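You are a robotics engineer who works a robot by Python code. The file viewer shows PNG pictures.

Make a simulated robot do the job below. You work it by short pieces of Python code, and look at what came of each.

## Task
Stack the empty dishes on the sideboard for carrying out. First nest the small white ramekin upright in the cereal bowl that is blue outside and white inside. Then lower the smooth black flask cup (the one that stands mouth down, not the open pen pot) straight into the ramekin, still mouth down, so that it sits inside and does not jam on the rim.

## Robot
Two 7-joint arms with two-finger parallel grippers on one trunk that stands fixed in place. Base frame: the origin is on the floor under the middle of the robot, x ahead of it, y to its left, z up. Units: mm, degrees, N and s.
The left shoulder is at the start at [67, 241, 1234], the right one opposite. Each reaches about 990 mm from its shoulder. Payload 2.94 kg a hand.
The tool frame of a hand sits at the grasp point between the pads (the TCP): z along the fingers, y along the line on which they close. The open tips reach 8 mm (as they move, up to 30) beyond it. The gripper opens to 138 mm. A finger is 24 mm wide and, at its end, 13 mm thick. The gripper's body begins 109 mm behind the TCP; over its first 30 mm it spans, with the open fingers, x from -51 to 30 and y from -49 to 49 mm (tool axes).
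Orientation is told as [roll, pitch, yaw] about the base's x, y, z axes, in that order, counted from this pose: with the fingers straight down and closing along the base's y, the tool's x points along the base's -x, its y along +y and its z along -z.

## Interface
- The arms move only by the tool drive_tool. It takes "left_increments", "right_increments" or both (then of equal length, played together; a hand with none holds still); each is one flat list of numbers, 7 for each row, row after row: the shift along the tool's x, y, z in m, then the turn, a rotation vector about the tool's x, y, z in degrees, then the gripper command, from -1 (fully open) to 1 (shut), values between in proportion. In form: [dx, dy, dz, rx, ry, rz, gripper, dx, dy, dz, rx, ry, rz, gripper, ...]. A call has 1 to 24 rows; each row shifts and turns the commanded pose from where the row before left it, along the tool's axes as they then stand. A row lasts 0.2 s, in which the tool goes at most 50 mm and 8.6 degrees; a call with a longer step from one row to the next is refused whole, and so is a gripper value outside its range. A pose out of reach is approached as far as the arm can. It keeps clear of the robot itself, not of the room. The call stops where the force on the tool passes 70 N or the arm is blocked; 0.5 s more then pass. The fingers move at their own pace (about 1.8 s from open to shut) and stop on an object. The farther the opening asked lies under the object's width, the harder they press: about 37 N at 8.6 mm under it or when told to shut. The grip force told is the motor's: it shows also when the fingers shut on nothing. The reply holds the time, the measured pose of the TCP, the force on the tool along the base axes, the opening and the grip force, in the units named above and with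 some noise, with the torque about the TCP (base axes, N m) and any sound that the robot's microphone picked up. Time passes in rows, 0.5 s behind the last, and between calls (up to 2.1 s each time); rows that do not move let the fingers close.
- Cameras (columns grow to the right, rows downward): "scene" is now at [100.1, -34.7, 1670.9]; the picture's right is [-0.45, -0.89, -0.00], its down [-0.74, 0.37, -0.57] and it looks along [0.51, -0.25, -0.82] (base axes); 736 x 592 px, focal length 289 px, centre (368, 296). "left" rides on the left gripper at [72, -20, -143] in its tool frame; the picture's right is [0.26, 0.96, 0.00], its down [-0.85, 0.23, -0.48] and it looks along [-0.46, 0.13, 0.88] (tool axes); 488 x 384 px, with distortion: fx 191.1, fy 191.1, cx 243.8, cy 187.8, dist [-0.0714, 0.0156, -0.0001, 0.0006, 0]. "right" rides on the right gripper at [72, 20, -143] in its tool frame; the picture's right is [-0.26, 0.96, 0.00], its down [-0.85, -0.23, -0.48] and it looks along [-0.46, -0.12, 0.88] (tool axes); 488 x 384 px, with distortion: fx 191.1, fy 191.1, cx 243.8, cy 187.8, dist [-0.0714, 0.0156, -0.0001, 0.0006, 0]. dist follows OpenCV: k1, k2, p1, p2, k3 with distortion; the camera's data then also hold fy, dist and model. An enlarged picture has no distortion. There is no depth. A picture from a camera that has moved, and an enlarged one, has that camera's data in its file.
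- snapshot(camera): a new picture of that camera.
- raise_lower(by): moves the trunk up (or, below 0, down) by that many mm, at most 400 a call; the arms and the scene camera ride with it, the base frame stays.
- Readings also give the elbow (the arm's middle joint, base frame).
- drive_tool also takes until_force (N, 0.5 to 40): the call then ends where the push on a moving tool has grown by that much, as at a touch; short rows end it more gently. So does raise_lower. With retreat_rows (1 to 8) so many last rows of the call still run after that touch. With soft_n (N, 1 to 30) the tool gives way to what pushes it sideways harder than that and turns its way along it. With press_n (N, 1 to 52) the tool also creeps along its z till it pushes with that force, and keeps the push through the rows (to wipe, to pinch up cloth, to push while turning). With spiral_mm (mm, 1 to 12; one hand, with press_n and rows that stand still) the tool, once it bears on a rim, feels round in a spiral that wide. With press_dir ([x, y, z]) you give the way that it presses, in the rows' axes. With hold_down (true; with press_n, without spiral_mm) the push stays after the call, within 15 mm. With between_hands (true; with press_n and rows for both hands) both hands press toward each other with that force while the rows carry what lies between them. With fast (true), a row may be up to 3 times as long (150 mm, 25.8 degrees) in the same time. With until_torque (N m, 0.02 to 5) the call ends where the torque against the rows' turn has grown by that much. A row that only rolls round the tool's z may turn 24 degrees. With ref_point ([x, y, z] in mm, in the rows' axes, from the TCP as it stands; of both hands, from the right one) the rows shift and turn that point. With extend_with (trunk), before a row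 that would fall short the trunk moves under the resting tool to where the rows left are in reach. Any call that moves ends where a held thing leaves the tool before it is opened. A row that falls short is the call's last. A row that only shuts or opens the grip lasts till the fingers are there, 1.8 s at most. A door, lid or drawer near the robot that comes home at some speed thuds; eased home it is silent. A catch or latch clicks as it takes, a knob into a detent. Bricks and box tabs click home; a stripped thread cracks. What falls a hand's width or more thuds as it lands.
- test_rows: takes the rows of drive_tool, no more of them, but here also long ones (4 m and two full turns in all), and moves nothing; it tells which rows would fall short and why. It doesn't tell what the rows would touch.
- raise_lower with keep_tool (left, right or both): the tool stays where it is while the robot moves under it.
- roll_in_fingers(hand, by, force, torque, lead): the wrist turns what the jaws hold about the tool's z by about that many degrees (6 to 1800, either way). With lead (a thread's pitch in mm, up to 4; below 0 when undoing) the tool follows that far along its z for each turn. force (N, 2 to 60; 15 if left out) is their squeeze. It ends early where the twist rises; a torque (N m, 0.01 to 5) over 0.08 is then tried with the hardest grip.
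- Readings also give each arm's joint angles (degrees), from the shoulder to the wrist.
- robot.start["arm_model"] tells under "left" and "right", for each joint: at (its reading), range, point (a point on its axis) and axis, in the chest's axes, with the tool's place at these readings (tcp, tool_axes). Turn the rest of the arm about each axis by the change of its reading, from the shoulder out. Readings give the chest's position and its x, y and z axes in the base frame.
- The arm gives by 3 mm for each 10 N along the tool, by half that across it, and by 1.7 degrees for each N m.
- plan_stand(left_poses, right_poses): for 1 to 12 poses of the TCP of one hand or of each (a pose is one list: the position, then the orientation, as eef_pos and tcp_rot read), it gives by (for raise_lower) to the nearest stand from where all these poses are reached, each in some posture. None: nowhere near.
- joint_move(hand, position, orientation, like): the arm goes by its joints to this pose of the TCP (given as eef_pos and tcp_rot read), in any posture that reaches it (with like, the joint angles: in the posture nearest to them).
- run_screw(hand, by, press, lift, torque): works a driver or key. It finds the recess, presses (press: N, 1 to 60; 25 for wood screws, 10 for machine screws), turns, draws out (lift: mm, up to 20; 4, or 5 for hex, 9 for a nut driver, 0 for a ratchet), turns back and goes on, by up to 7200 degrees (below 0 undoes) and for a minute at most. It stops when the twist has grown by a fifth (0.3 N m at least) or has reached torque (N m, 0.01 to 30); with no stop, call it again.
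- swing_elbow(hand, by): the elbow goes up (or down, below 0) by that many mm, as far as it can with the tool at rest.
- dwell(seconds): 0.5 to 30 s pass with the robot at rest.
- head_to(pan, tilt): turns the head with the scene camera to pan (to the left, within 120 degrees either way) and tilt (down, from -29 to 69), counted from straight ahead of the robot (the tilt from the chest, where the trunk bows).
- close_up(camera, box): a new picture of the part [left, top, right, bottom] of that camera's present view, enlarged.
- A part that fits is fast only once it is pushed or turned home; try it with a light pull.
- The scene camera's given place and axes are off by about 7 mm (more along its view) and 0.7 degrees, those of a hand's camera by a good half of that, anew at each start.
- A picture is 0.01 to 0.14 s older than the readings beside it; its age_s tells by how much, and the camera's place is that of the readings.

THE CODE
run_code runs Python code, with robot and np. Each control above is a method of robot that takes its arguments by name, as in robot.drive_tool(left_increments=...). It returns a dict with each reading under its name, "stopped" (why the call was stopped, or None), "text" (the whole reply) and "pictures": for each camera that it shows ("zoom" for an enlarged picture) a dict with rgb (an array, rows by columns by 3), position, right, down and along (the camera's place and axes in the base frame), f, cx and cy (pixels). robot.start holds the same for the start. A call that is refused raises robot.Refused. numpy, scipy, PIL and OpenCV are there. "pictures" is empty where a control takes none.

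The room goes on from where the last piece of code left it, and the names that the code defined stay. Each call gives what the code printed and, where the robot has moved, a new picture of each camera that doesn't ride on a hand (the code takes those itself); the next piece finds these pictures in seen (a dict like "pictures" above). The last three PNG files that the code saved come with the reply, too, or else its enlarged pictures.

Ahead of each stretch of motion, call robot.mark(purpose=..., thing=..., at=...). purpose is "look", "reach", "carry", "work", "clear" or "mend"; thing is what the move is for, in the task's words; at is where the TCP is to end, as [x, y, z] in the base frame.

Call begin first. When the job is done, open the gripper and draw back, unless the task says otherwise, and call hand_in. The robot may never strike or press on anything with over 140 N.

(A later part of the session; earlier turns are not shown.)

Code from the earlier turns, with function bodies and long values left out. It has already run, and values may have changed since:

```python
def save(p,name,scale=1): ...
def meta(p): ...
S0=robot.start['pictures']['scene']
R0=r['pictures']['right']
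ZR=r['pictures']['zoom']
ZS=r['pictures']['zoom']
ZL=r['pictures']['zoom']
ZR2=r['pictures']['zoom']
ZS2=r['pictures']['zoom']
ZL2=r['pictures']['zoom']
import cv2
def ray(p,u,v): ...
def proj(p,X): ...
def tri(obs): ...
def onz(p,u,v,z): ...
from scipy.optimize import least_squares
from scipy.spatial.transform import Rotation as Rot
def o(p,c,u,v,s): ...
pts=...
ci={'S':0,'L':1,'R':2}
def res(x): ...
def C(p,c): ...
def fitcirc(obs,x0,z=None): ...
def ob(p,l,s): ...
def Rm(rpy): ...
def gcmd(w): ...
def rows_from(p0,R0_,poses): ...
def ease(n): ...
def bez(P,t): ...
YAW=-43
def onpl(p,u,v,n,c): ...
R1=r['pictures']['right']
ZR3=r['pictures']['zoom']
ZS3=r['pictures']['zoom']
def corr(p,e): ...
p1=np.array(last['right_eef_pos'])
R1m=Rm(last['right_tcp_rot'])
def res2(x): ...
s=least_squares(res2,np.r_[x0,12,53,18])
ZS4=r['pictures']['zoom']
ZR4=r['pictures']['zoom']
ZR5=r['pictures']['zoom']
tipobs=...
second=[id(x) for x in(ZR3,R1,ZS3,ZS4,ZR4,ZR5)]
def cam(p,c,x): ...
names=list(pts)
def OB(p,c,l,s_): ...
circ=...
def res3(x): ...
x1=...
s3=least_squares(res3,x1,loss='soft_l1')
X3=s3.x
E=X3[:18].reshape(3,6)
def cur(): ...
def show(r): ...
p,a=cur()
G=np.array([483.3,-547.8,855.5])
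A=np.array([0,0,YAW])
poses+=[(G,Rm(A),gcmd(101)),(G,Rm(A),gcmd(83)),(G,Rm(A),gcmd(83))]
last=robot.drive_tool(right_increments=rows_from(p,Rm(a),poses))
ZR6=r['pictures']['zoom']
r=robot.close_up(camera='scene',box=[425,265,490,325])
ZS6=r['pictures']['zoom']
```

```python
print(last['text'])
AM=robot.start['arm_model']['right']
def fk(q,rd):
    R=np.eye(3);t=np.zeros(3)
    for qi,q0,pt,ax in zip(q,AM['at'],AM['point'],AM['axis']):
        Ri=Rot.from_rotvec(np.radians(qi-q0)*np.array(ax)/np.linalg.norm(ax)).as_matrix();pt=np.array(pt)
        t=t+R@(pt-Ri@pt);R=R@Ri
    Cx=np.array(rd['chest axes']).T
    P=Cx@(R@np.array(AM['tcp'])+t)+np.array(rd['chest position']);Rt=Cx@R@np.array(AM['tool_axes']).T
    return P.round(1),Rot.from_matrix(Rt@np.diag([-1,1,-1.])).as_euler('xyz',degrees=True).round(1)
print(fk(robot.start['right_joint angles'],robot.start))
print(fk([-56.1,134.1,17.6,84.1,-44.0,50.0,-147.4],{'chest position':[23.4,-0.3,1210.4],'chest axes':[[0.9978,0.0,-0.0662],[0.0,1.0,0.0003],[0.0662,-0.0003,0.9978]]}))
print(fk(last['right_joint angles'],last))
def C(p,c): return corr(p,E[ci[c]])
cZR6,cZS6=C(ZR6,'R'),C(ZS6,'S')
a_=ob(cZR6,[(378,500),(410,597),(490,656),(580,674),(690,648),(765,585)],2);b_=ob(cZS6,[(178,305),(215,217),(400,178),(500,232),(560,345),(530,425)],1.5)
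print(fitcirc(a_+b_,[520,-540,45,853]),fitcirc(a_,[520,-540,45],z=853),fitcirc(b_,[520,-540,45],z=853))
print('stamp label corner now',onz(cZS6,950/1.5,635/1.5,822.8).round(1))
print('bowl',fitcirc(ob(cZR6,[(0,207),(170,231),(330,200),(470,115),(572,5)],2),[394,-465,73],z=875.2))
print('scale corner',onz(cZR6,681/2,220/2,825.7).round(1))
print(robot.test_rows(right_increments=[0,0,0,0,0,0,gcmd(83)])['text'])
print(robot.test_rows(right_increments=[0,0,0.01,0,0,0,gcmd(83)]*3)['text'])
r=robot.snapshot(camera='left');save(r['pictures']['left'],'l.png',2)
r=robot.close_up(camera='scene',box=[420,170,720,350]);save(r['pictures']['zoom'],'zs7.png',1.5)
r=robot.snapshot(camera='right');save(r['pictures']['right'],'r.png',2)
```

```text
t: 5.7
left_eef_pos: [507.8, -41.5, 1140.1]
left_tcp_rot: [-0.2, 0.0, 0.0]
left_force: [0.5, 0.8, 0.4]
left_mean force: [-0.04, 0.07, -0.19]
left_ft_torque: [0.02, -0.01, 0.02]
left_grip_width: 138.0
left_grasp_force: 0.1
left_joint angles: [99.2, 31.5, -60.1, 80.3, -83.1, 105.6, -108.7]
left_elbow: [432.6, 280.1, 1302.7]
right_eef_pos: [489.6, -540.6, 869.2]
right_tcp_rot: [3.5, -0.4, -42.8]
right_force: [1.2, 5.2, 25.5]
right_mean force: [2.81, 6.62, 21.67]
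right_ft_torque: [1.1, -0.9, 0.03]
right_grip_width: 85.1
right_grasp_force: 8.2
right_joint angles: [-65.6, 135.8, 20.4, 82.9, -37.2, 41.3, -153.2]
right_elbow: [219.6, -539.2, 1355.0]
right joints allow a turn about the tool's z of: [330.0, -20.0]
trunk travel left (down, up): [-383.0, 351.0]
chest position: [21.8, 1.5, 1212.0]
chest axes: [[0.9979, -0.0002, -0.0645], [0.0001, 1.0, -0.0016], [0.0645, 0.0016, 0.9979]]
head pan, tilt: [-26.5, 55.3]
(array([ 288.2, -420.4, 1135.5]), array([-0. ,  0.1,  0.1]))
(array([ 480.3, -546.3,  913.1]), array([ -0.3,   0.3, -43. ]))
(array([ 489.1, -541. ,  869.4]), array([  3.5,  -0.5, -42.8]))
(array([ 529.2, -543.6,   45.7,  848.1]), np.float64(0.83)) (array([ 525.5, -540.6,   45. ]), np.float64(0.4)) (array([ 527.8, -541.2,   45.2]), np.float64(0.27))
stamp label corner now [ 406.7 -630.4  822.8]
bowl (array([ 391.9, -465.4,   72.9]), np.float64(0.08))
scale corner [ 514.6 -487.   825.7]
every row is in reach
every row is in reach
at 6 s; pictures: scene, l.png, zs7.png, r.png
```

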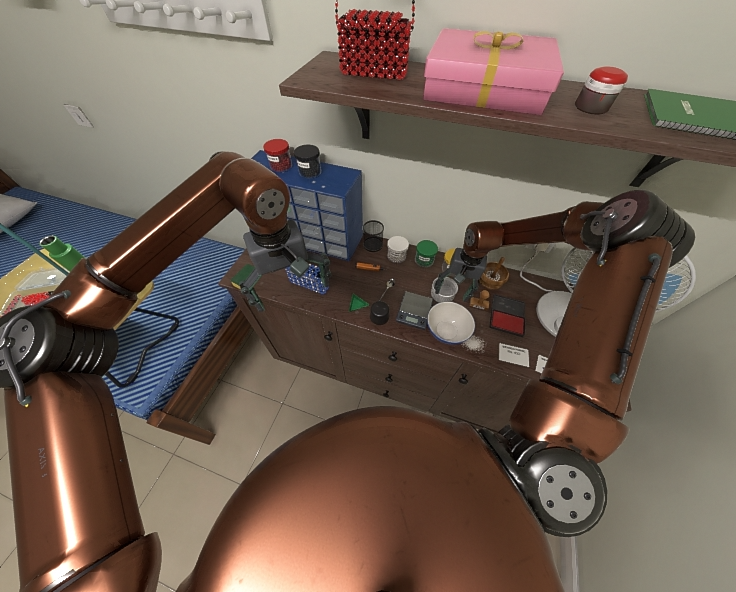

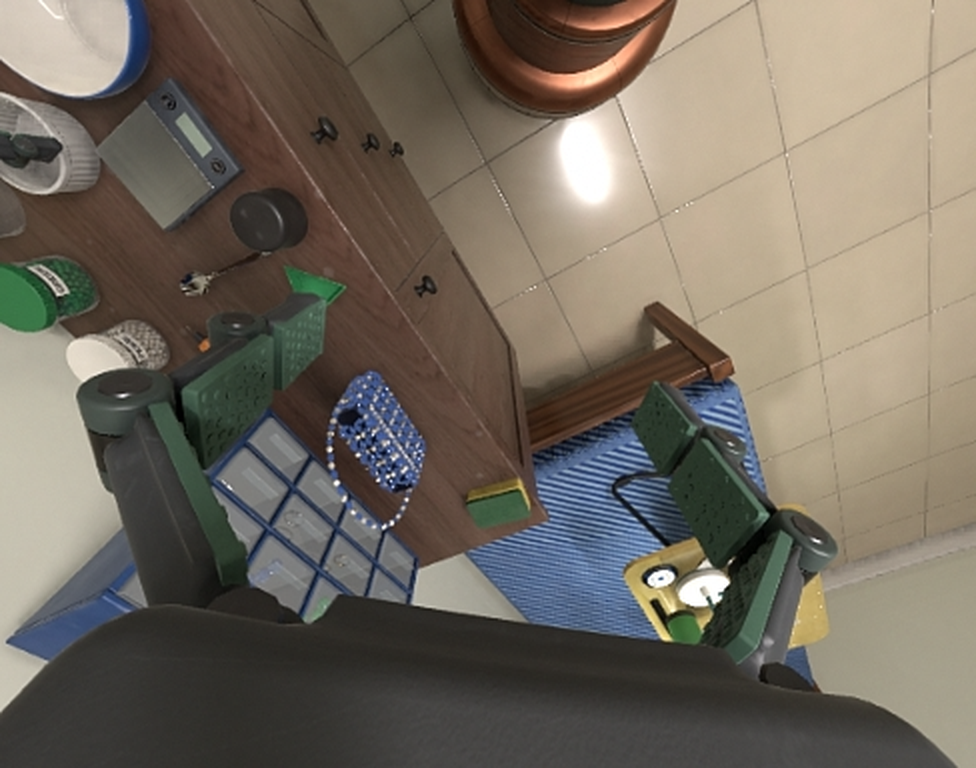

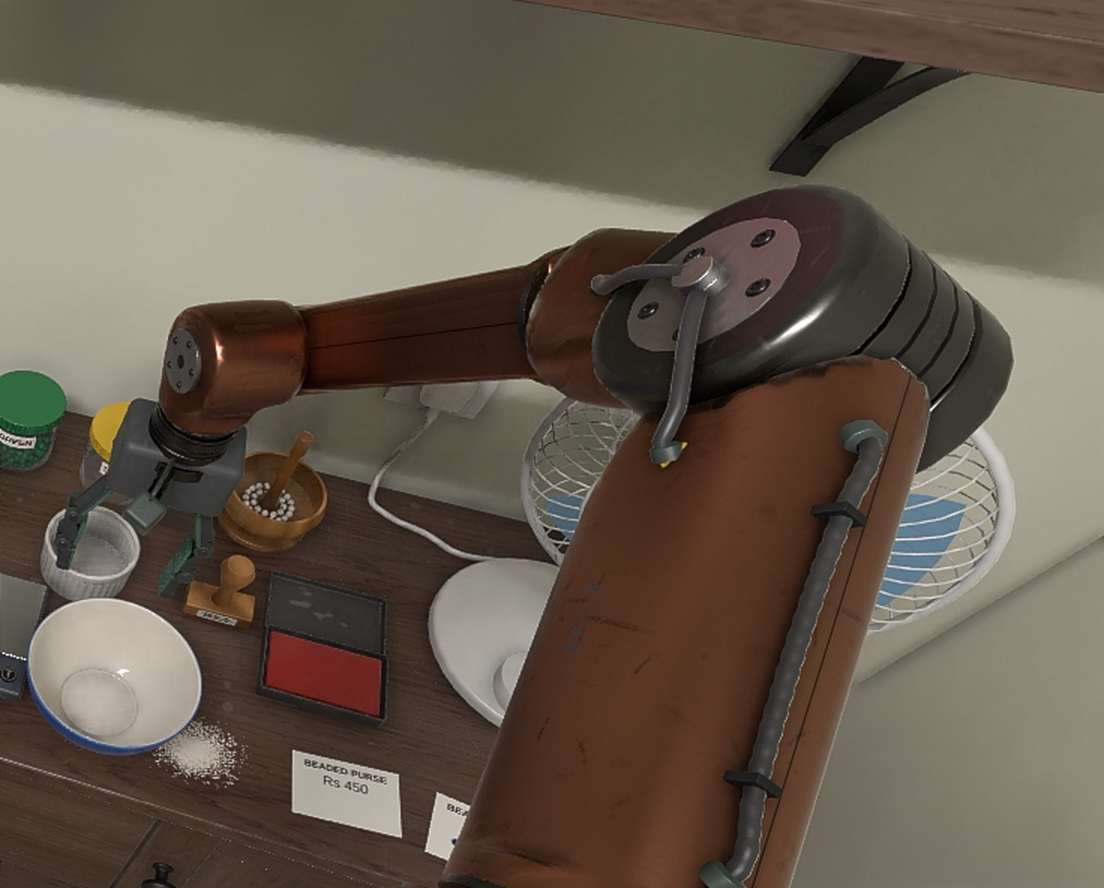

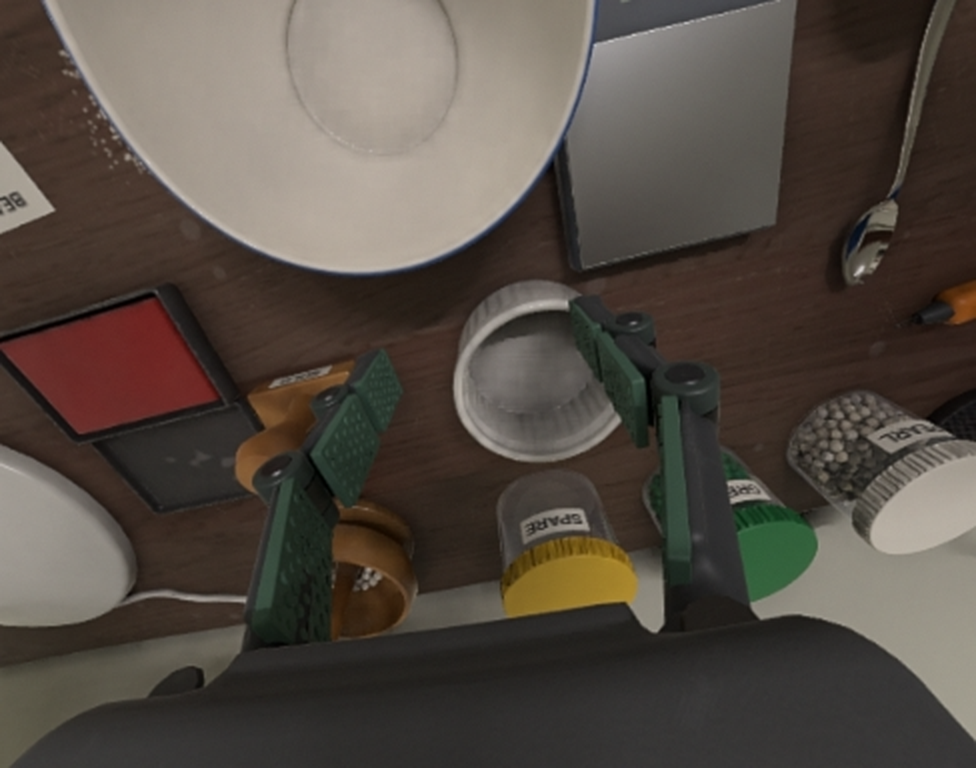

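```python
RD={'chest position':[23.4,-0.3,1210.4],'chest axes':[[0.9978,0.0,-0.0662],[0.0,1.0,0.0003],[0.0662,-0.0003,0.9978]]}
LIM=np.array(AM['range'])
def fkJ(q,rd=RD):
    Cx=np.array(rd['chest axes']).T;R=Cx.copy();t=np.array(rd['chest position'],float);ax_=[];pt_=[]
    for qi,q0,pt,ax in zip(q,AM['at'],AM['point'],AM['axis']):
        ax=np.array(ax)/np.linalg.norm(ax);pt=np.array(pt);ax_.append(R@ax);pt_.append(R@pt+t)
        Ri=Rot.from_rotvec(np.radians(qi-q0)*ax).as_matrix();t=t+R@(pt-Ri@pt);R=R@Ri
    P=R@np.array(AM['tcp'])+t;Rt=R@np.array(AM['tool_axes']).T
    J=np.array([np.r_[np.cross(a,P-p)/1000,a] for a,p in zip(ax_,pt_)]).T
    return P,Rt,J,pt_[3]
def ik(q,P,R):
    q=np.array(q,float)
    for i in range(60):
        p,Rt,J,el=fkJ(q);e=np.r_[(np.array(P)-p)/1000,Rot.from_matrix(R@Rt.T).as_rotvec()]
        if np.linalg.norm(e)<1e-5:break
        dq=np.degrees(J.T@np.linalg.solve(J@J.T+1e-5*np.eye(6),e))
        bl=((q<=LIM[:,0]+1e-6)&(dq<0))|((q>=LIM[:,1]-1e-6)&(dq>0))
        if bl.any():
            J=J*(~bl);dq=np.degrees(J.T@np.linalg.solve(J@J.T+1e-5*np.eye(6),e))
        q=np.clip(q+dq*min(1,5/np.abs(dq).max()),LIM[:,0],LIM[:,1])
    return q,np.linalg.norm(e),el
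def line(q,P,R,n=10):
    p=fkJ(q)[0]
    for t in np.arange(1,n+1)/n: q,e,el=ik(q,p+(np.array(P)-p)*t,R)
    print(P,q.round(1),round(e,4),el.round());return q
q=[-56.1,134.1,17.6,84.1,-44.0,50.0,-147.4]
for P in([483,-548,895],[483,-548,875],[483,-548,855],[527,-541,890],[527,-541,855],[527,-541,950],[394,-465,950],[394,-465,870],[394,-465,950],[544,-290,920],[544,-290,865]): q=line(q,P,Rm([0,0,-43]))
print('other family')
q=[30,60,0,80,-70,80,-100]
for P in([527,-541,890],[527,-541,855],[527,-541,950],[394,-465,950],[394,-465,870],[394,-465,950],[544,-290,920],[544,-290,865]): q=line(q,P,Rm([0,0,-43]))
```

```text
[483, -548, 895] [ -59.9  135.1   18.7   83.2  -42.5   47.3 -148.5] 0.0 [ 210. -537. 1369.]
[483, -548, 875] [ -63.7  136.3   19.9   82.5  -41.1   44.8 -149.5] 0.0 [ 219. -535. 1360.]
[483, -548, 855] [ -66.   138.9   17.7   82.2  -36.4   41.2 -152.3] 0.0 [ 233. -528. 1355.]
[527, -541, 890] [ -65.4  142.6   19.8   75.7  -32.8   47.6 -153.2] 0.0 [ 251. -511. 1360.]
[527, -541, 855] [ -66.   147.    12.2   77.9  -22.4   41.  -159.4] 0.0085 [ 270. -494. 1359.]
[527, -541, 950] [ -52.   144.9    6.9   78.9  -25.8   50.6 -157. ] 0.0 [ 241. -492. 1404.]
[394, -465, 950] [ -23.1  141.3  -14.1  112.3  -42.3   38.2 -140.1] 0.0 [ 160. -497. 1464.]
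[394, -465, 870] [ -43.3  142.3   -3.9  109.3  -42.6   27.5 -139.5] 0.0 [ 212. -501. 1423.]
[394, -465, 950] [ -23.1  141.2  -14.   112.3  -42.6   38.3 -139.9] 0.0 [ 159. -497. 1464.]
[544, -290, 920] [ -66.   147.    49.8   92.7  -60.4   56.2 -108.8] 0.0299 [ 278. -479. 1369.]
[544, -290, 865] [ -66.   147.    44.1   95.6  -60.6   49.5 -109.2] 0.0602 [ 278. -481. 1367.]
other family
[527, -541, 890] [  34.8   78.9  -30.2   78.2  -97.2   87.9 -133.3] 0.0 [ 185. -597. 1163.]
[527, -541, 855] [  33.2   76.7  -31.2   76.8  -98.8   85.  -133.8] 0.0 [ 186. -594. 1147.]
[527, -541, 950] [  38.4   81.9  -28.6   79.3  -94.7   93.4 -132.9] 0.0 [ 185. -600. 1189.]
[394, -465, 950] [  12.8  103.   -19.4  110.8  -81.3   75.6 -116.7] 0.0 [  91. -613. 1288.]
[394, -465, 870] [  12.9   93.7  -24.6  109.1  -91.6   73.6 -115. ] 0.0 [ 100. -620. 1226.]
[394, -465, 950] [  12.8  103.   -19.3  110.8  -81.3   75.6 -116.7] 0.0 [  91. -613. 1288.]
[544, -290, 920] [  51.7   60.6  -37.7   95.1 -104.6  100.4  -99.5] 0.0 [ 294. -525. 1122.]
[544, -290, 865] [  47.9   58.8  -39.7   93.5 -108.3   95.6 -100.8] 0.0 [ 287. -522. 1098.]
at 6 s; pictures: none, as the robot has not moved
```

```python
cS0,cR0=C(S0,'S'),C(R0,'R')
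g=np.stack(np.meshgrid(np.arange(50,450,8),np.arange(-1050,-550,8),np.arange(900,1350,8)),-1).reshape(-1,3).astype(float)
def inpoly(uv,poly):
    m=np.zeros((1600,1600),np.uint8);cv2.fillPoly(m,[np.int32(np.array(poly)+500)],1);k=np.clip(np.int32(uv+500),0,1599);return m[k[:,1],k[:,0]]>0
ms=inpoly(proj(cS0,g),[(562,272),(572,248),(595,237),(660,240),(685,257),(695,281),(680,305),(645,315),(600,310),(572,293)])
mr=inpoly(proj(cR0,g),[(-60,140),(0,146),(30,160),(55,185),(65,210),(55,240),(30,265),(0,279),(-60,290)])
H=g[ms&mr];print(H.min(0),H.max(0))
q=line([-56.1,134.1,17.6,84.1,-44.0,50.0,-147.4],[527,-541,905],Rm([0,0,-43]))
prev=None
for i in range(60):
    P,Rt,J,el=fkJ(q);nv=np.linalg.svd(J)[2][-1]
    if prev is None: nv*=np.sign(nv[0])
    else: nv*=np.sign(nv@prev)
    prev=nv;q,e,el=ik(q+3*nv,[527,-541,905],Rm([0,0,-43]))
    if i%4==0:
        J=fkJ(q)[2];dq=np.degrees(np.linalg.pinv(J)@[0,0,-.05,0,0,0])
        print(q.round(),el.round(),'fan dist',np.linalg.norm(H-el,axis=1).min().round(),dq.round(1))
```

```text
code14:4: RuntimeWarning: invalid value encountered in cast
  m=np.zeros((1600,1600),np.uint8);cv2.fillPoly(m,[np.int32(np.array(poly)+500)],1);k=np.clip(np.int32(uv+500),0,1599);return m[k[:,1],k[:,0]]>0
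[  138. -1050.   900.] [ 442. -554. 1228.]
[527, -541, 905] [ -64.4  140.6   22.4   75.5  -36.6   50.4 -151.1] 0.0 [ 242. -517. 1363.]
[ -64.  141.   20.   76.  -35.   50. -152.] [ 244. -514. 1366.] fan dist 144.0 [-8.2  2.3  2.3 -1.4  2.8 -5.4 -1.8]
[ -61.  144.   13.   77.  -28.   47. -156.] [ 253. -500. 1376.] fan dist 158.0 [-8.4  1.8  3.  -1.4  2.5 -5.1 -1.7]
[ -59.  147.    8.   79.  -22.   45. -160.] [ 260. -488. 1384.] fan dist 170.0 [-8.4  1.4  3.4 -1.4  2.3 -4.8 -1.6]
[ -59.  147.    8.   79.  -22.   45. -160.] [ 260. -488. 1384.] fan dist 170.0 [-8.4  1.4  3.4 -1.4  2.3 -4.8 -1.6]
[ -59.  147.    8.   79.  -22.   45. -160.] [ 260. -488. 1384.] fan dist 170.0 [-8.4  1.4  3.4 -1.4  2.3 -4.8 -1.6]
[ -59.  147.    8.   79.  -22.   45. -160.] [ 260. -488. 1384.] fan dist 170.0 [-8.4  1.4  3.4 -1.4  2.3 -4.8 -1.6]
[ -59.  147.    8.   79.  -22.   45. -160.] [ 260. -488. 1384.] fan dist 170.0 [-8.4  1.4  3.4 -1.4  2.3 -4.8 -1.6]
[ -59.  147.    8.   79.  -22.   45. -160.] [ 260. -488. 1384.] fan dist 170.0 [-8.4  1.4  3.4 -1.4  2.3 -4.8 -1.6]
[ -59.  147.    8.   79.  -22.   45. -160.] [ 260. -488. 1384.] fan dist 170.0 [-8.4  1.4  3.4 -1.4  2.3 -4.8 -1.6]
[ -59.  147.    8.   79.  -22.   45. -160.] [ 260. -488. 1384.] fan dist 170.0 [-8.4  1.4  3.4 -1.4  2.3 -4.8 -1.6]
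[ -59.  147.    8.   79.  -22.   45. -160.] [ 260. -488. 1384.] fan dist 170.0 [-8.4  1.4  3.4 -1.4  2.3 -4.8 -1.6]
[ -59.  147.    8.   79.  -22.   45. -160.] [ 260. -488. 1384.] fan dist 170.0 [-8.4  1.4  3.4 -1.4  2.3 -4.8 -1.6]
[ -59.  147.    8.   79.  -22.   45. -160.] [ 260. -488. 1384.] fan dist 170.0 [-8.4  1.4  3.4 -1.4  2.3 -4.8 -1.6]
[ -59.  147.    8.   79.  -22.   45. -160.] [ 260. -488. 1384.] fan dist 170.0 [-8.4  1.4  3.4 -1.4  2.3 -4.8 -1.6]
[ -59.  147.    8.   79.  -22.   45. -160.] [ 260. -488. 1384.] fan dist 170.0 [-8.4  1.4  3.4 -1.4  2.3 -4.8 -1.6]
at 6 s; pictures: none, as the robot has not moved
```

```python
T=np.array([527.5,-541.5,915.]);RA=Rm(A)
poses=[(G+[0,0,6],RA,gcmd(83)),(G+[0,0,16],RA,gcmd(83)),(G+[0,0,28],RA,gcmd(83))]
poses+=[(bez([G+[0,0,28],G+[0,0,59.5],T],t),RA,gcmd(118)) for t in(.22,.44,.64,.8,.92,.98,1)]+[(T,RA,gcmd(118))]
rows=rows_from(G,RA,poses);tr=robot.test_rows(right_increments=rows)['text'];print(tr)
if 'every row' in tr:
    robot.mark(purpose='mend',thing='small white ramekin',at=T.tolist())
    last=robot.drive_tool(right_increments=rows);show(last)
    r=robot.close_up(camera='right',box=[150,90,350,250]);ZR7=r['pictures']['zoom'];save(ZR7,'zr7.png',2)
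    r=robot.close_up(camera='scene',box=[415,250,490,320]);ZS7=r['pictures']['zoom'];save(ZS7,'zs7.png',1.5)
```

```text
every row is in reach
{'stopped': None, 't': 8.0, 'right_eef_pos': [526.3, -539.9, 915.1], 'right_tcp_rot': [0.5, -0.1, -42.9], 'right_force': [0.8, 0.3, -0.1], 'right_ft_torque': [0.01, 0.0, -0.02], 'right_grip_width': 118.5, 'right_grasp_force': 0.0, 'right_joint angles': [-61.8, 140.4, 20.1, 76.7, -35.8, 50.4, -151.5], 'right_elbow': [237.8, -516.8, 1371.7], "right joints allow a turn about the tool's z of": [330.0, -20.0]}
["right joints allow a turn about the tool's z of: [330.0, -20.0]"]
at 8 s; pictures: scene, zr7.png, zs7.png
```

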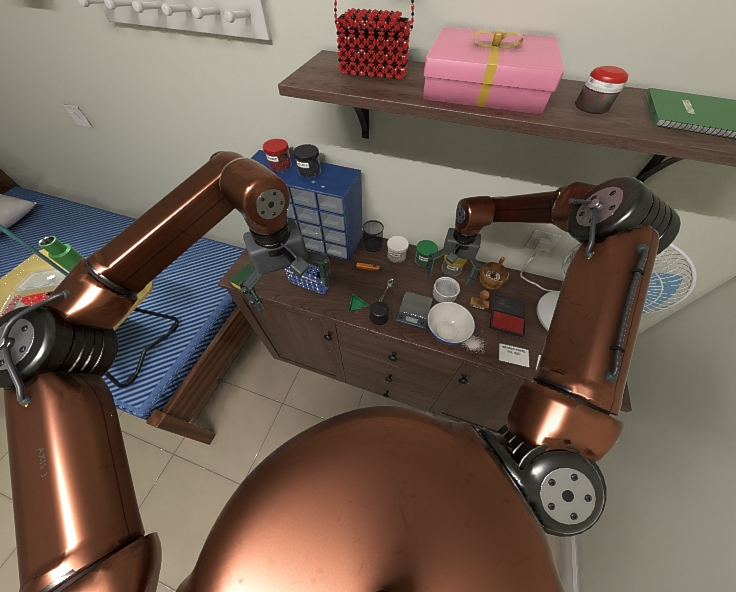

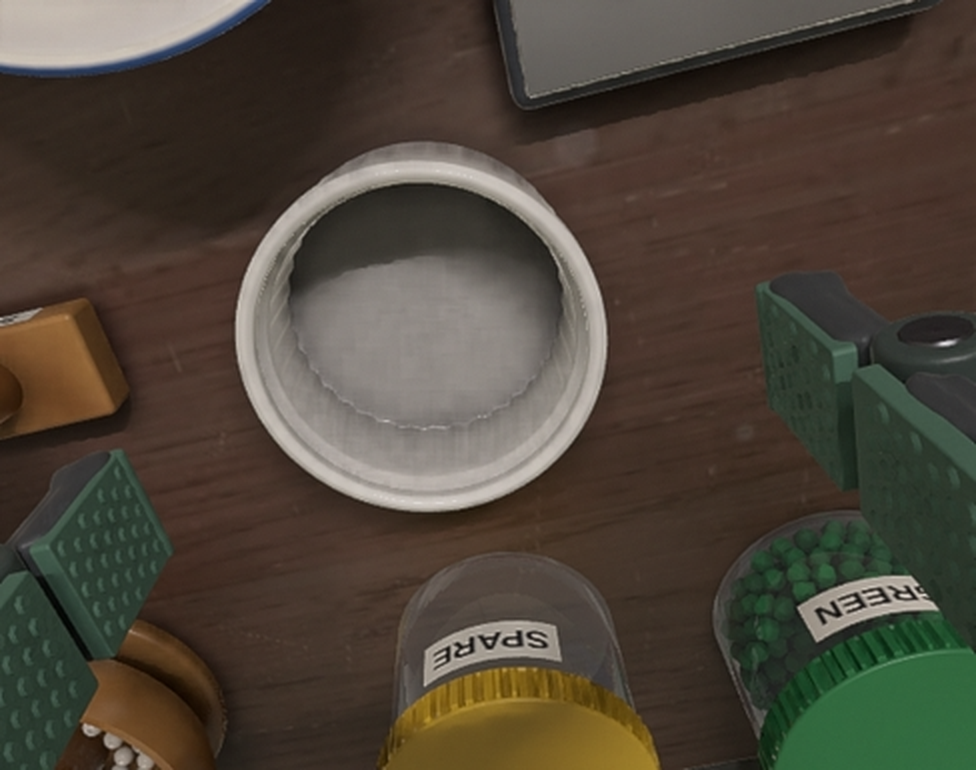

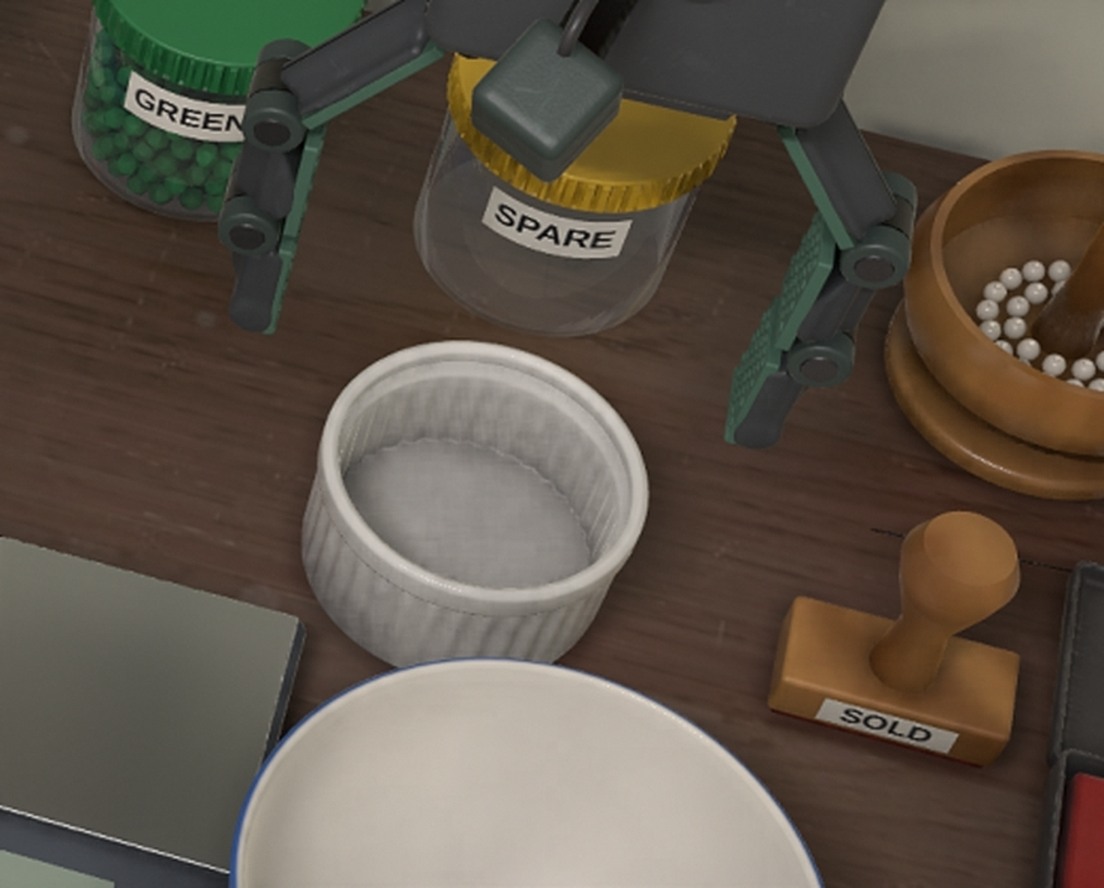

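```python
cZR7,cZS7=C(ZR7,'R'),C(ZS7,'S')
a_=ob(cZR7,[(235,330),(290,460),(425,513),(555,460),(608,340),(560,222),(285,212)],2);b_=ob(cZS7,[(318,450),(460,341),(649,495),(590,393),(355,375),(625,558)],1.5)
print(fitcirc(a_+b_,[520,-540,45,853]),fitcirc(a_,[520,-540,45],z=853),fitcirc(b_,[520,-540,45],z=853),fitcirc(a_,[520,-540,45],z=851),fitcirc(b_,[520,-540,45],z=851))
p,a=cur();c=fitcirc(a_,[520,-540,45],z=852)[0];print('tool offset',Rm(a).T@(np.r_[c[:2],852]-p))
t1=tri([(cZR7,756/2,288/2),(cZS7,275/1.5,333/1.5)]);t2=tri([(cZR7,122/2,449/2),(cZS7,725/1.5,440/1.5)]);print(t1,t2,Rm(a).T@(t1[0]-p),Rm(a).T@(t2[0]-p))
print('scale corner',tri([(cZR7,526/2,97/2),(cZS7,298/1.5,619/1.5)]))
print('collar line',fitcirc(ob(cZS7,[(370,568),(420,600),(490,614),(560,606)],1.5),[520,-540,45],z=846))
```

```text
(array([ 522.4, -546. ,   45. ,  853.9]), np.float64(0.59)) (array([ 522.2, -546.5,   44.9]), np.float64(0.14)) (array([ 523. , -546.1,   45.5]), np.float64(0.57)) (array([ 522.5, -547.1,   45.4]), np.float64(0.14)) (array([ 524.1, -547.4,   45.6]), np.float64(0.57))
tool offset [-1.72992367 -8.25973542 63.03343664]
(array([ 555.2, -487.3,  909.8]), [0.2, 0.2]) (array([ 475.1, -574. ,  907.8]), [0.5, 0.5]) [14.64465588 58.15634568  5.78217188] [ 14.30633391 -59.89382901   6.75263332]
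scale corner (array([ 515. , -486.1,  828.7]), [0.3, 0.3])
collar line (array([ 523.3, -546.4,   44.1]), np.float64(0.28))
at 8 s; pictures: none, as the robot has not moved
```

```python
G=np.array([522.3,-546.4,855.]);robot.mark(purpose='reach',thing='small white ramekin',at=G.tolist())
p,a=cur();T=np.r_[G[:2],912]
poses=[(p+(T-p)*t,Rm(a+(A-a)*t),gcmd(118)) for t in(.5,1)]
last=robot.drive_tool(right_increments=rows_from(p,Rm(a),poses));show(last)
last=robot.raise_lower(by=float(G[2]-last['right_eef_pos'][2]),until_force=5);show(last)
r=robot.close_up(camera='right',box=[150,110,350,270]);ZR8=r['pictures']['zoom'];save(ZR8,'zr8.png',2)
r=robot.close_up(camera='scene',box=[415,245,495,320]);ZS8=r['pictures']['zoom'];save(ZS8,'zs8.png',1.5)
```

```text
{'stopped': None, 't': 8.9, 'right_eef_pos': [522.6, -547.5, 914.1], 'right_tcp_rot': [0.0, -0.1, -42.9], 'right_force': [0.1, 0.0, 0.4], 'right_ft_torque': [0.03, 0.01, 0.0], 'right_grip_width': 118.5, 'right_grasp_force': 0.1, 'right_joint angles': [-62.0, 140.1, 19.8, 76.5, -36.1, 50.4, -151.9], 'right_elbow': [235.3, -519.0, 1369.7], "right joints allow a turn about the tool's z of": [330.0, -20.0]}
["right joints allow a turn about the tool's z of: [330.0, -20.0]"]
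{'stopped': None, 't': 13.3, 'right_eef_pos': [522.0, -547.2, 853.4], 'right_tcp_rot': [0.0, -0.1, -42.9], 'right_force': [-1.0, 0.3, 0.5], 'right_ft_torque': [0.01, -0.01, 0.0], 'right_grip_width': 118.5, 'right_grasp_force': 0.1, 'right_joint angles': [-58.2, 136.8, 20.2, 79.1, -40.4, 50.4, -149.5], 'right_elbow': [236.0, -530.8, 1310.6]}
[]
at 13 s; pictures: scene, zr8.png, zs8.png
```

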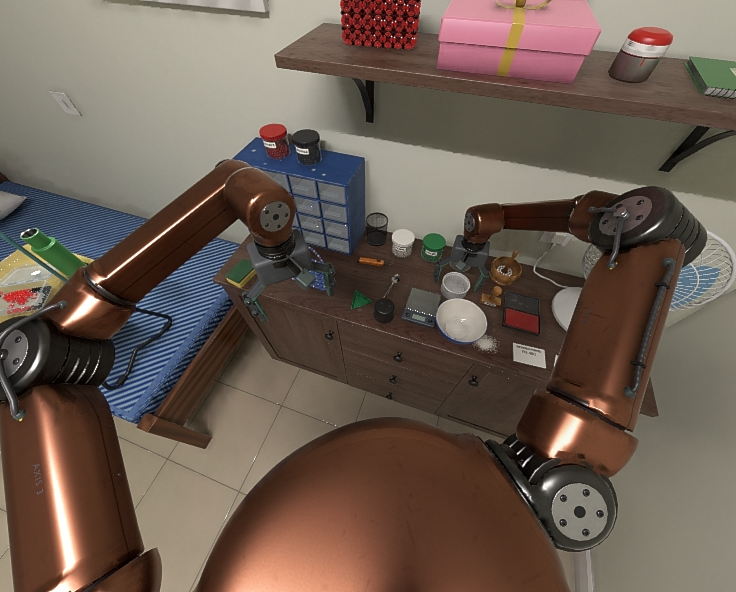

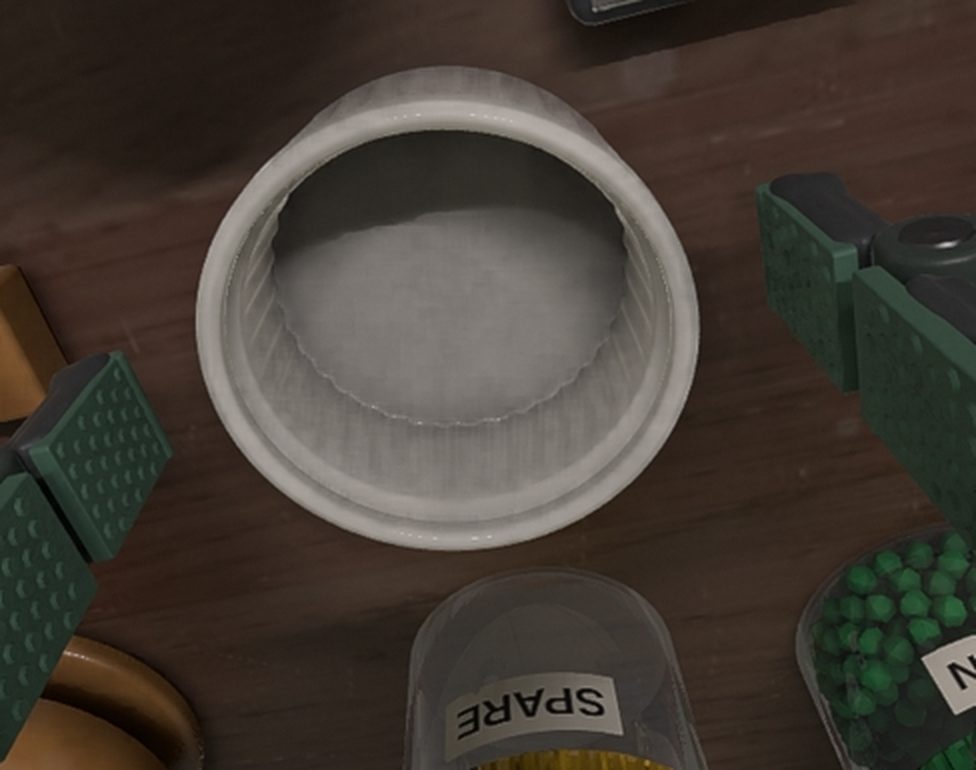

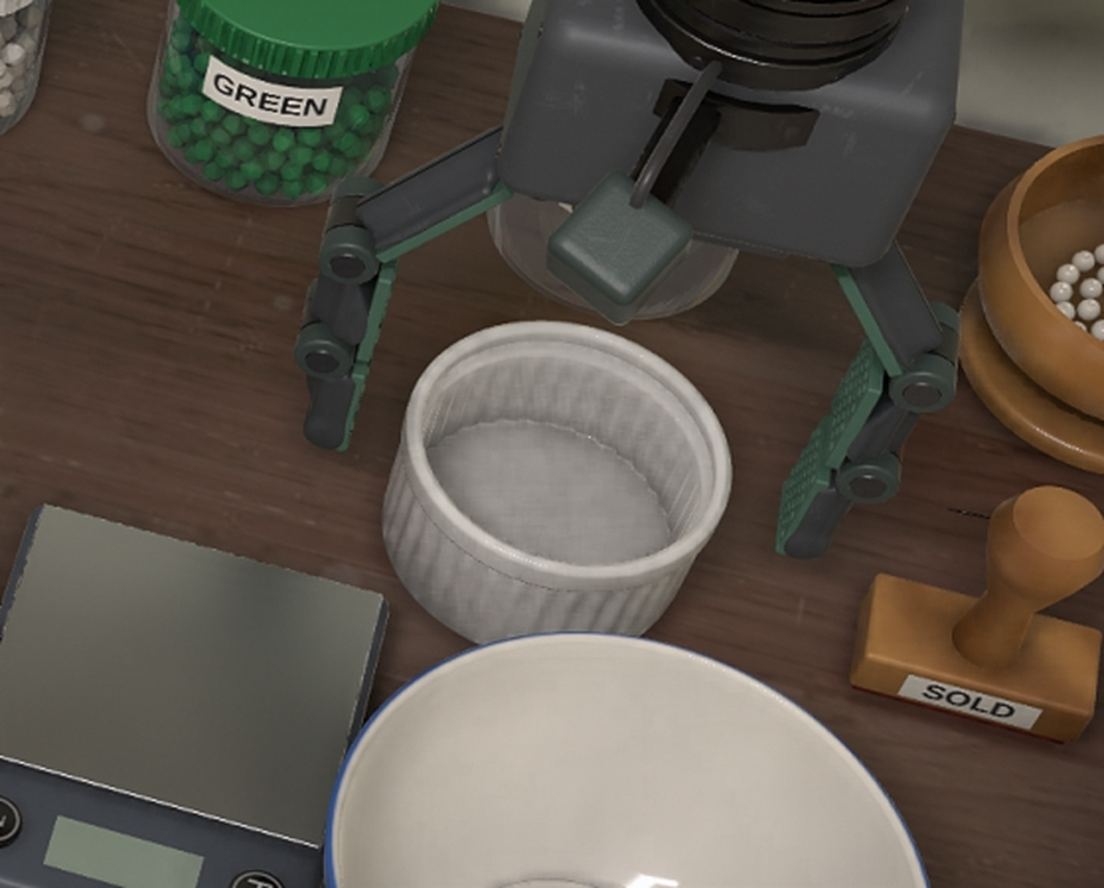

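```python
cZR8,cZS8=C(ZR8,'R'),C(ZS8,'S')
a_=ob(cZR8,[(196,320),(260,470),(455,550),(640,465),(700,325),(630,175),(265,167)],2);b_=ob(cZS8,[(401,430),(545,321),(732,470),(672,372),(440,353),(705,540)],1.5)
f=fitcirc(a_+b_,[520,-540,45,853]);print(f,fitcirc(a_,[520,-540,45],z=852))
p,a=cur();off=Rm(a).T@(np.r_[f[0][:2],f[0][3]]-p);print('tool offset',off)
t1=tri([(cZR8,756/2,190/2),(cZS8,349/1.5,450/1.5)]);t2=tri([(cZR8,122/2,351/2),(cZS8,776/1.5,552/1.5)]);print(t1,t2,Rm(a).T@(t1[0]-p),Rm(a).T@(t2[0]-p))
print(last['text'])
if np.abs(off[:2]).max()<4:
    last=robot.drive_tool(right_increments=[0,0,0,0,0,0,gcmd(83)]*2);show(last)
    r=robot.close_up(camera='right',box=[150,110,350,270]);ZR9=r['pictures']['zoom'];save(ZR9,'zr9.png',2)
    r=robot.close_up(camera='scene',box=[415,245,495,320]);ZS9=r['pictures']['zoom'];save(ZS9,'zs9.png',1.5)
    r=robot.close_up(camera='scene',box=[425,288,500,350]);ZS10=r['pictures']['zoom'];save(ZS10,'zs10.png',1.5)
```

```text
(array([ 524.7, -548.3,   45.7,  850. ]), np.float64(0.43)) (array([ 524.2, -547.5,   45.1]), np.float64(0.36))
tool offset [-2.72072051  1.03214916  3.40475374]
(array([ 552.9, -495. ,  847.6]), [0.9, 0.9]) (array([ 473. , -584.3,  842.8]), [0.1, 0.1]) [12.90815705 59.27301417  5.77747983] [ 10.65834208 -60.53266412  10.58141381]
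t: 13.3
left_eef_pos: [508.6, -44.6, 1081.2]
left_tcp_rot: [-0.1, 0.0, 0.0]
left_force: [-0.7, 1.1, -0.2]
left_ft_torque: [-0.02, -0.01, 0.0]
left_grip_width: 138.0
left_grasp_force: 0.2
left_joint angles: [101.5, 32.7, -60.3, 83.0, -82.1, 105.3, -106.4]
left_elbow: [447.9, 286.9, 1242.7]
right_eef_pos: [522.0, -547.2, 853.4]
right_tcp_rot: [0.0, -0.1, -42.9]
right_force: [-1.0, 0.3, 0.5]
right_ft_torque: [0.01, -0.01, 0.0]
right_grip_width: 118.5
right_grasp_force: 0.1
right_joint angles: [-58.2, 136.8, 20.2, 79.1, -40.4, 50.4, -149.5]
right_elbow: [236.0, -530.8, 1310.6]
trunk travel left (down, up): [-324.0, 410.0]
chest position: [37.1, -0.7, 1154.7]
chest axes: [[0.9947, 0.0, -0.103], [0.0, 1.0, 0.0002], [0.103, -0.0002, 0.9947]]
head pan, tilt: [-26.5, 55.3]
{'stopped': None, 't': 15.1, 'right_eef_pos': [523.3, -547.0, 853.1], 'right_tcp_rot': [0.0, 0.0, -42.9], 'right_force': [0.2, 0.2, 0.3], 'right_mean force': [-0.07, -0.07, 0.25], 'right_ft_torque': [0.01, 0.01, -0.03], 'right_grip_width': 89.1, 'right_grasp_force': 21.0, 'right_joint angles': [-58.2, 136.9, 20.3, 79.1, -40.3, 50.4, -149.4], 'right_elbow': [236.0, -530.8, 1310.6], "right joints allow a turn about the tool's z of": [330.0, -20.0]}
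["right joints allow a turn about the tool's z of: [330.0, -20.0]"]
at 15 s; pictures: scene, zr9.png, zs9.png, zs10.png
```

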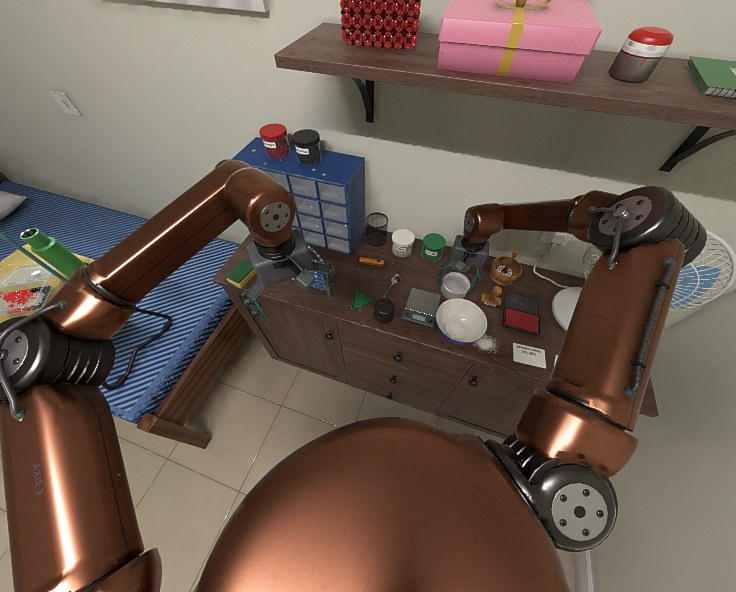

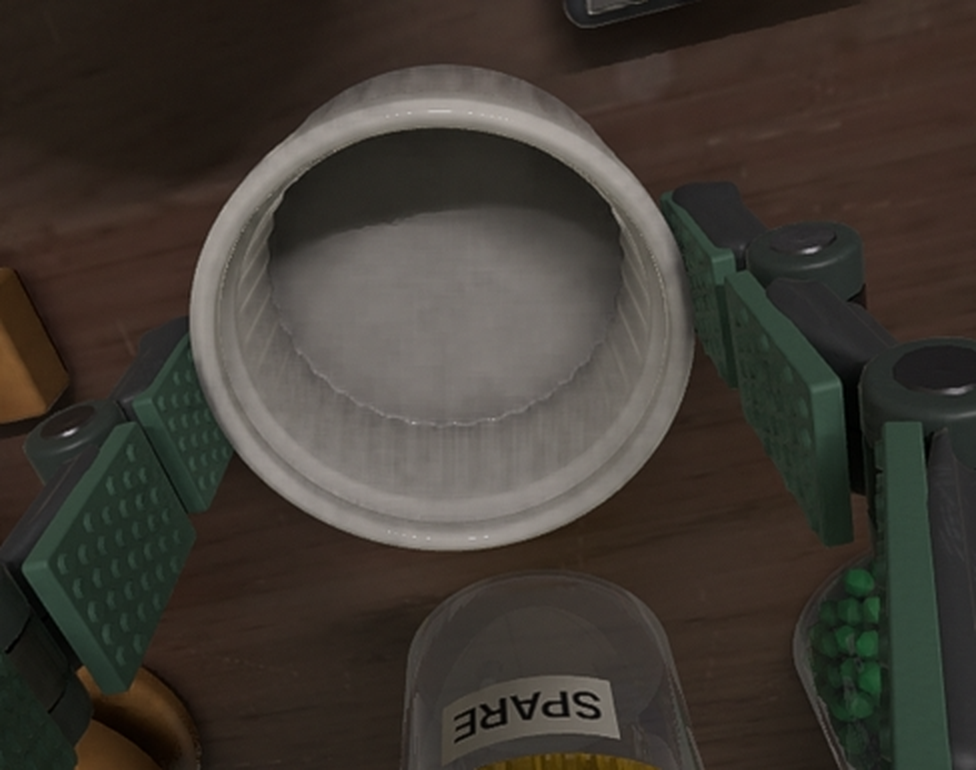

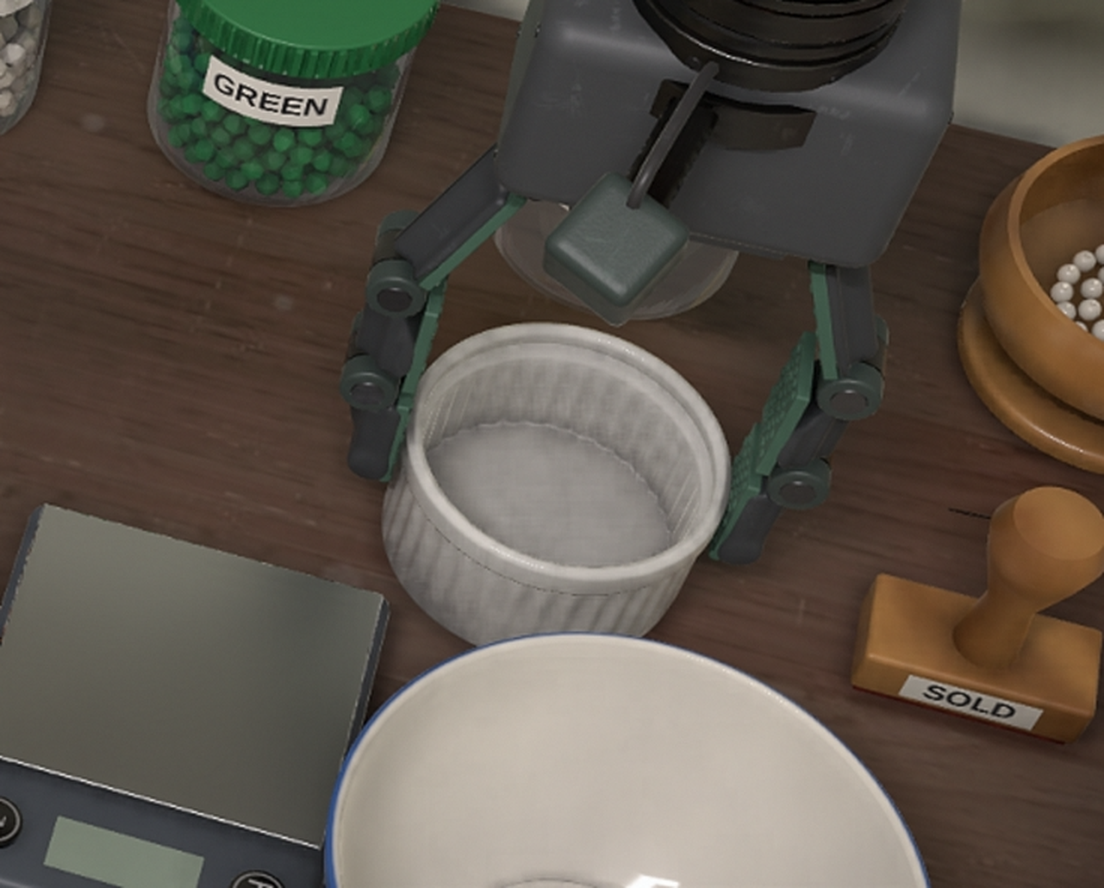

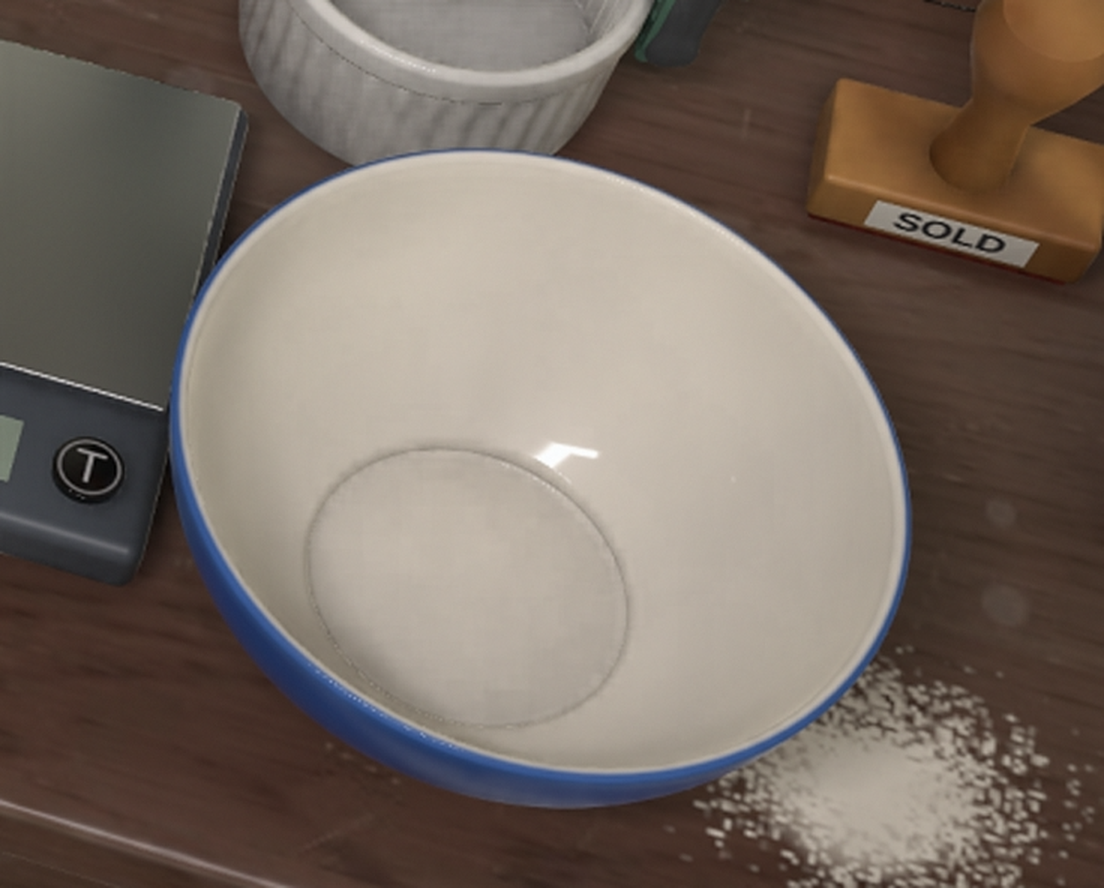

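```python
def arc(P,n,prof=None):
    tt=np.linspace(0,1,400);X=np.array([bez(P,t) for t in tt]);L=np.r_[0,np.cumsum(np.linalg.norm(np.diff(X,axis=0),axis=1))]
    s_=(ease(n) if prof is None else prof)*L[-1]
    return np.array([np.interp(s_,L,X[:,k]) for k in range(3)]).T
p=np.array([522.8,-547.1,853.2]);a=np.array([0,0,-42.9]);T=np.array([392.7,-464.2,890])
W=arc([p,np.r_[p[:2],945],np.r_[p[:2],975],np.r_[T[:2],985],np.r_[T[:2],950],T],18)
for w in W: print(w.round(),np.linalg.norm(w[:2]-T[:2]).round(),(w[2]-47).round())
rows=rows_from(p,Rm(a),[(w,Rm(a),gcmd(83)) for w in W]+[(T,Rm(a),gcmd(83))]*2);tr=robot.test_rows(right_increments=rows)['text'];print(tr)
ok=all(w[2]-47>887 for w in W if 18<np.linalg.norm(w[:2]-T[:2])<128)
if 'every row' in tr and ok:
    robot.mark(purpose='carry',thing='small white ramekin',at=[392.7,-464.2,868])
    last=robot.drive_tool(right_increments=rows);show(last)
    r=robot.close_up(camera='right',box=[120,70,370,270]);ZR11=r['pictures']['zoom'];save(ZR11,'zr11.png',2)
    r=robot.close_up(camera='scene',box=[425,288,500,350]);ZS11=r['pictures']['zoom'];save(ZS11,'zs11.png',1.5)
    r=robot.snapshot(camera='left');save(r['pictures']['left'],'l.png',2)
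```

```text
[ 523. -547.  856.] 154.0 809.0
[ 523. -547.  863.] 154.0 816.0
[ 523. -547.  874.] 154.0 827.0
[ 522. -547.  889.] 153.0 842.0
[ 520. -545.  906.] 151.0 859.0
[ 515. -542.  925.] 145.0 878.0
[ 504. -535.  942.] 132.0 895.0
[ 488. -525.  954.] 113.0 907.0
[ 469. -513.  961.] 91.0 914.0
[ 450. -501.  963.] 68.0 916.0
[ 431. -489.  961.] 45.0 914.0
[ 414. -478.  954.] 25.0 907.0
[ 401. -470.  941.] 10.0 894.0
[ 395. -466.  925.] 3.0 878.0
[ 393. -464.  911.] 1.0 864.0
[ 393. -464.  900.] 0.0 853.0
[ 393. -464.  892.] 0.0 845.0
[ 393. -464.  890.] 0.0 843.0
every row is in reach
{'stopped': None, 't': 19.1, 'right_eef_pos': [392.2, -463.3, 891.7], 'right_tcp_rot': [-0.2, 0.2, -42.9], 'right_force': [0.6, -0.1, -2.2], 'right_mean force': [0.0, 0.14, -2.16], 'right_ft_torque': [0.02, 0.02, 0.02], 'right_grip_width': 89.1, 'right_grasp_force': 20.8, 'right_joint angles': [-5.1, 101.3, 2.0, 112.2, -82.7, 77.8, -115.9], 'right_elbow': [91.5, -617.4, 1220.9], "right joints allow a turn about the tool's z of": [320.0, -50.0]}
["right joints allow a turn about the tool's z of: [320.0, -50.0]"]
at 19 s; pictures: scene, zr11.png, zs11.png, l.png
```

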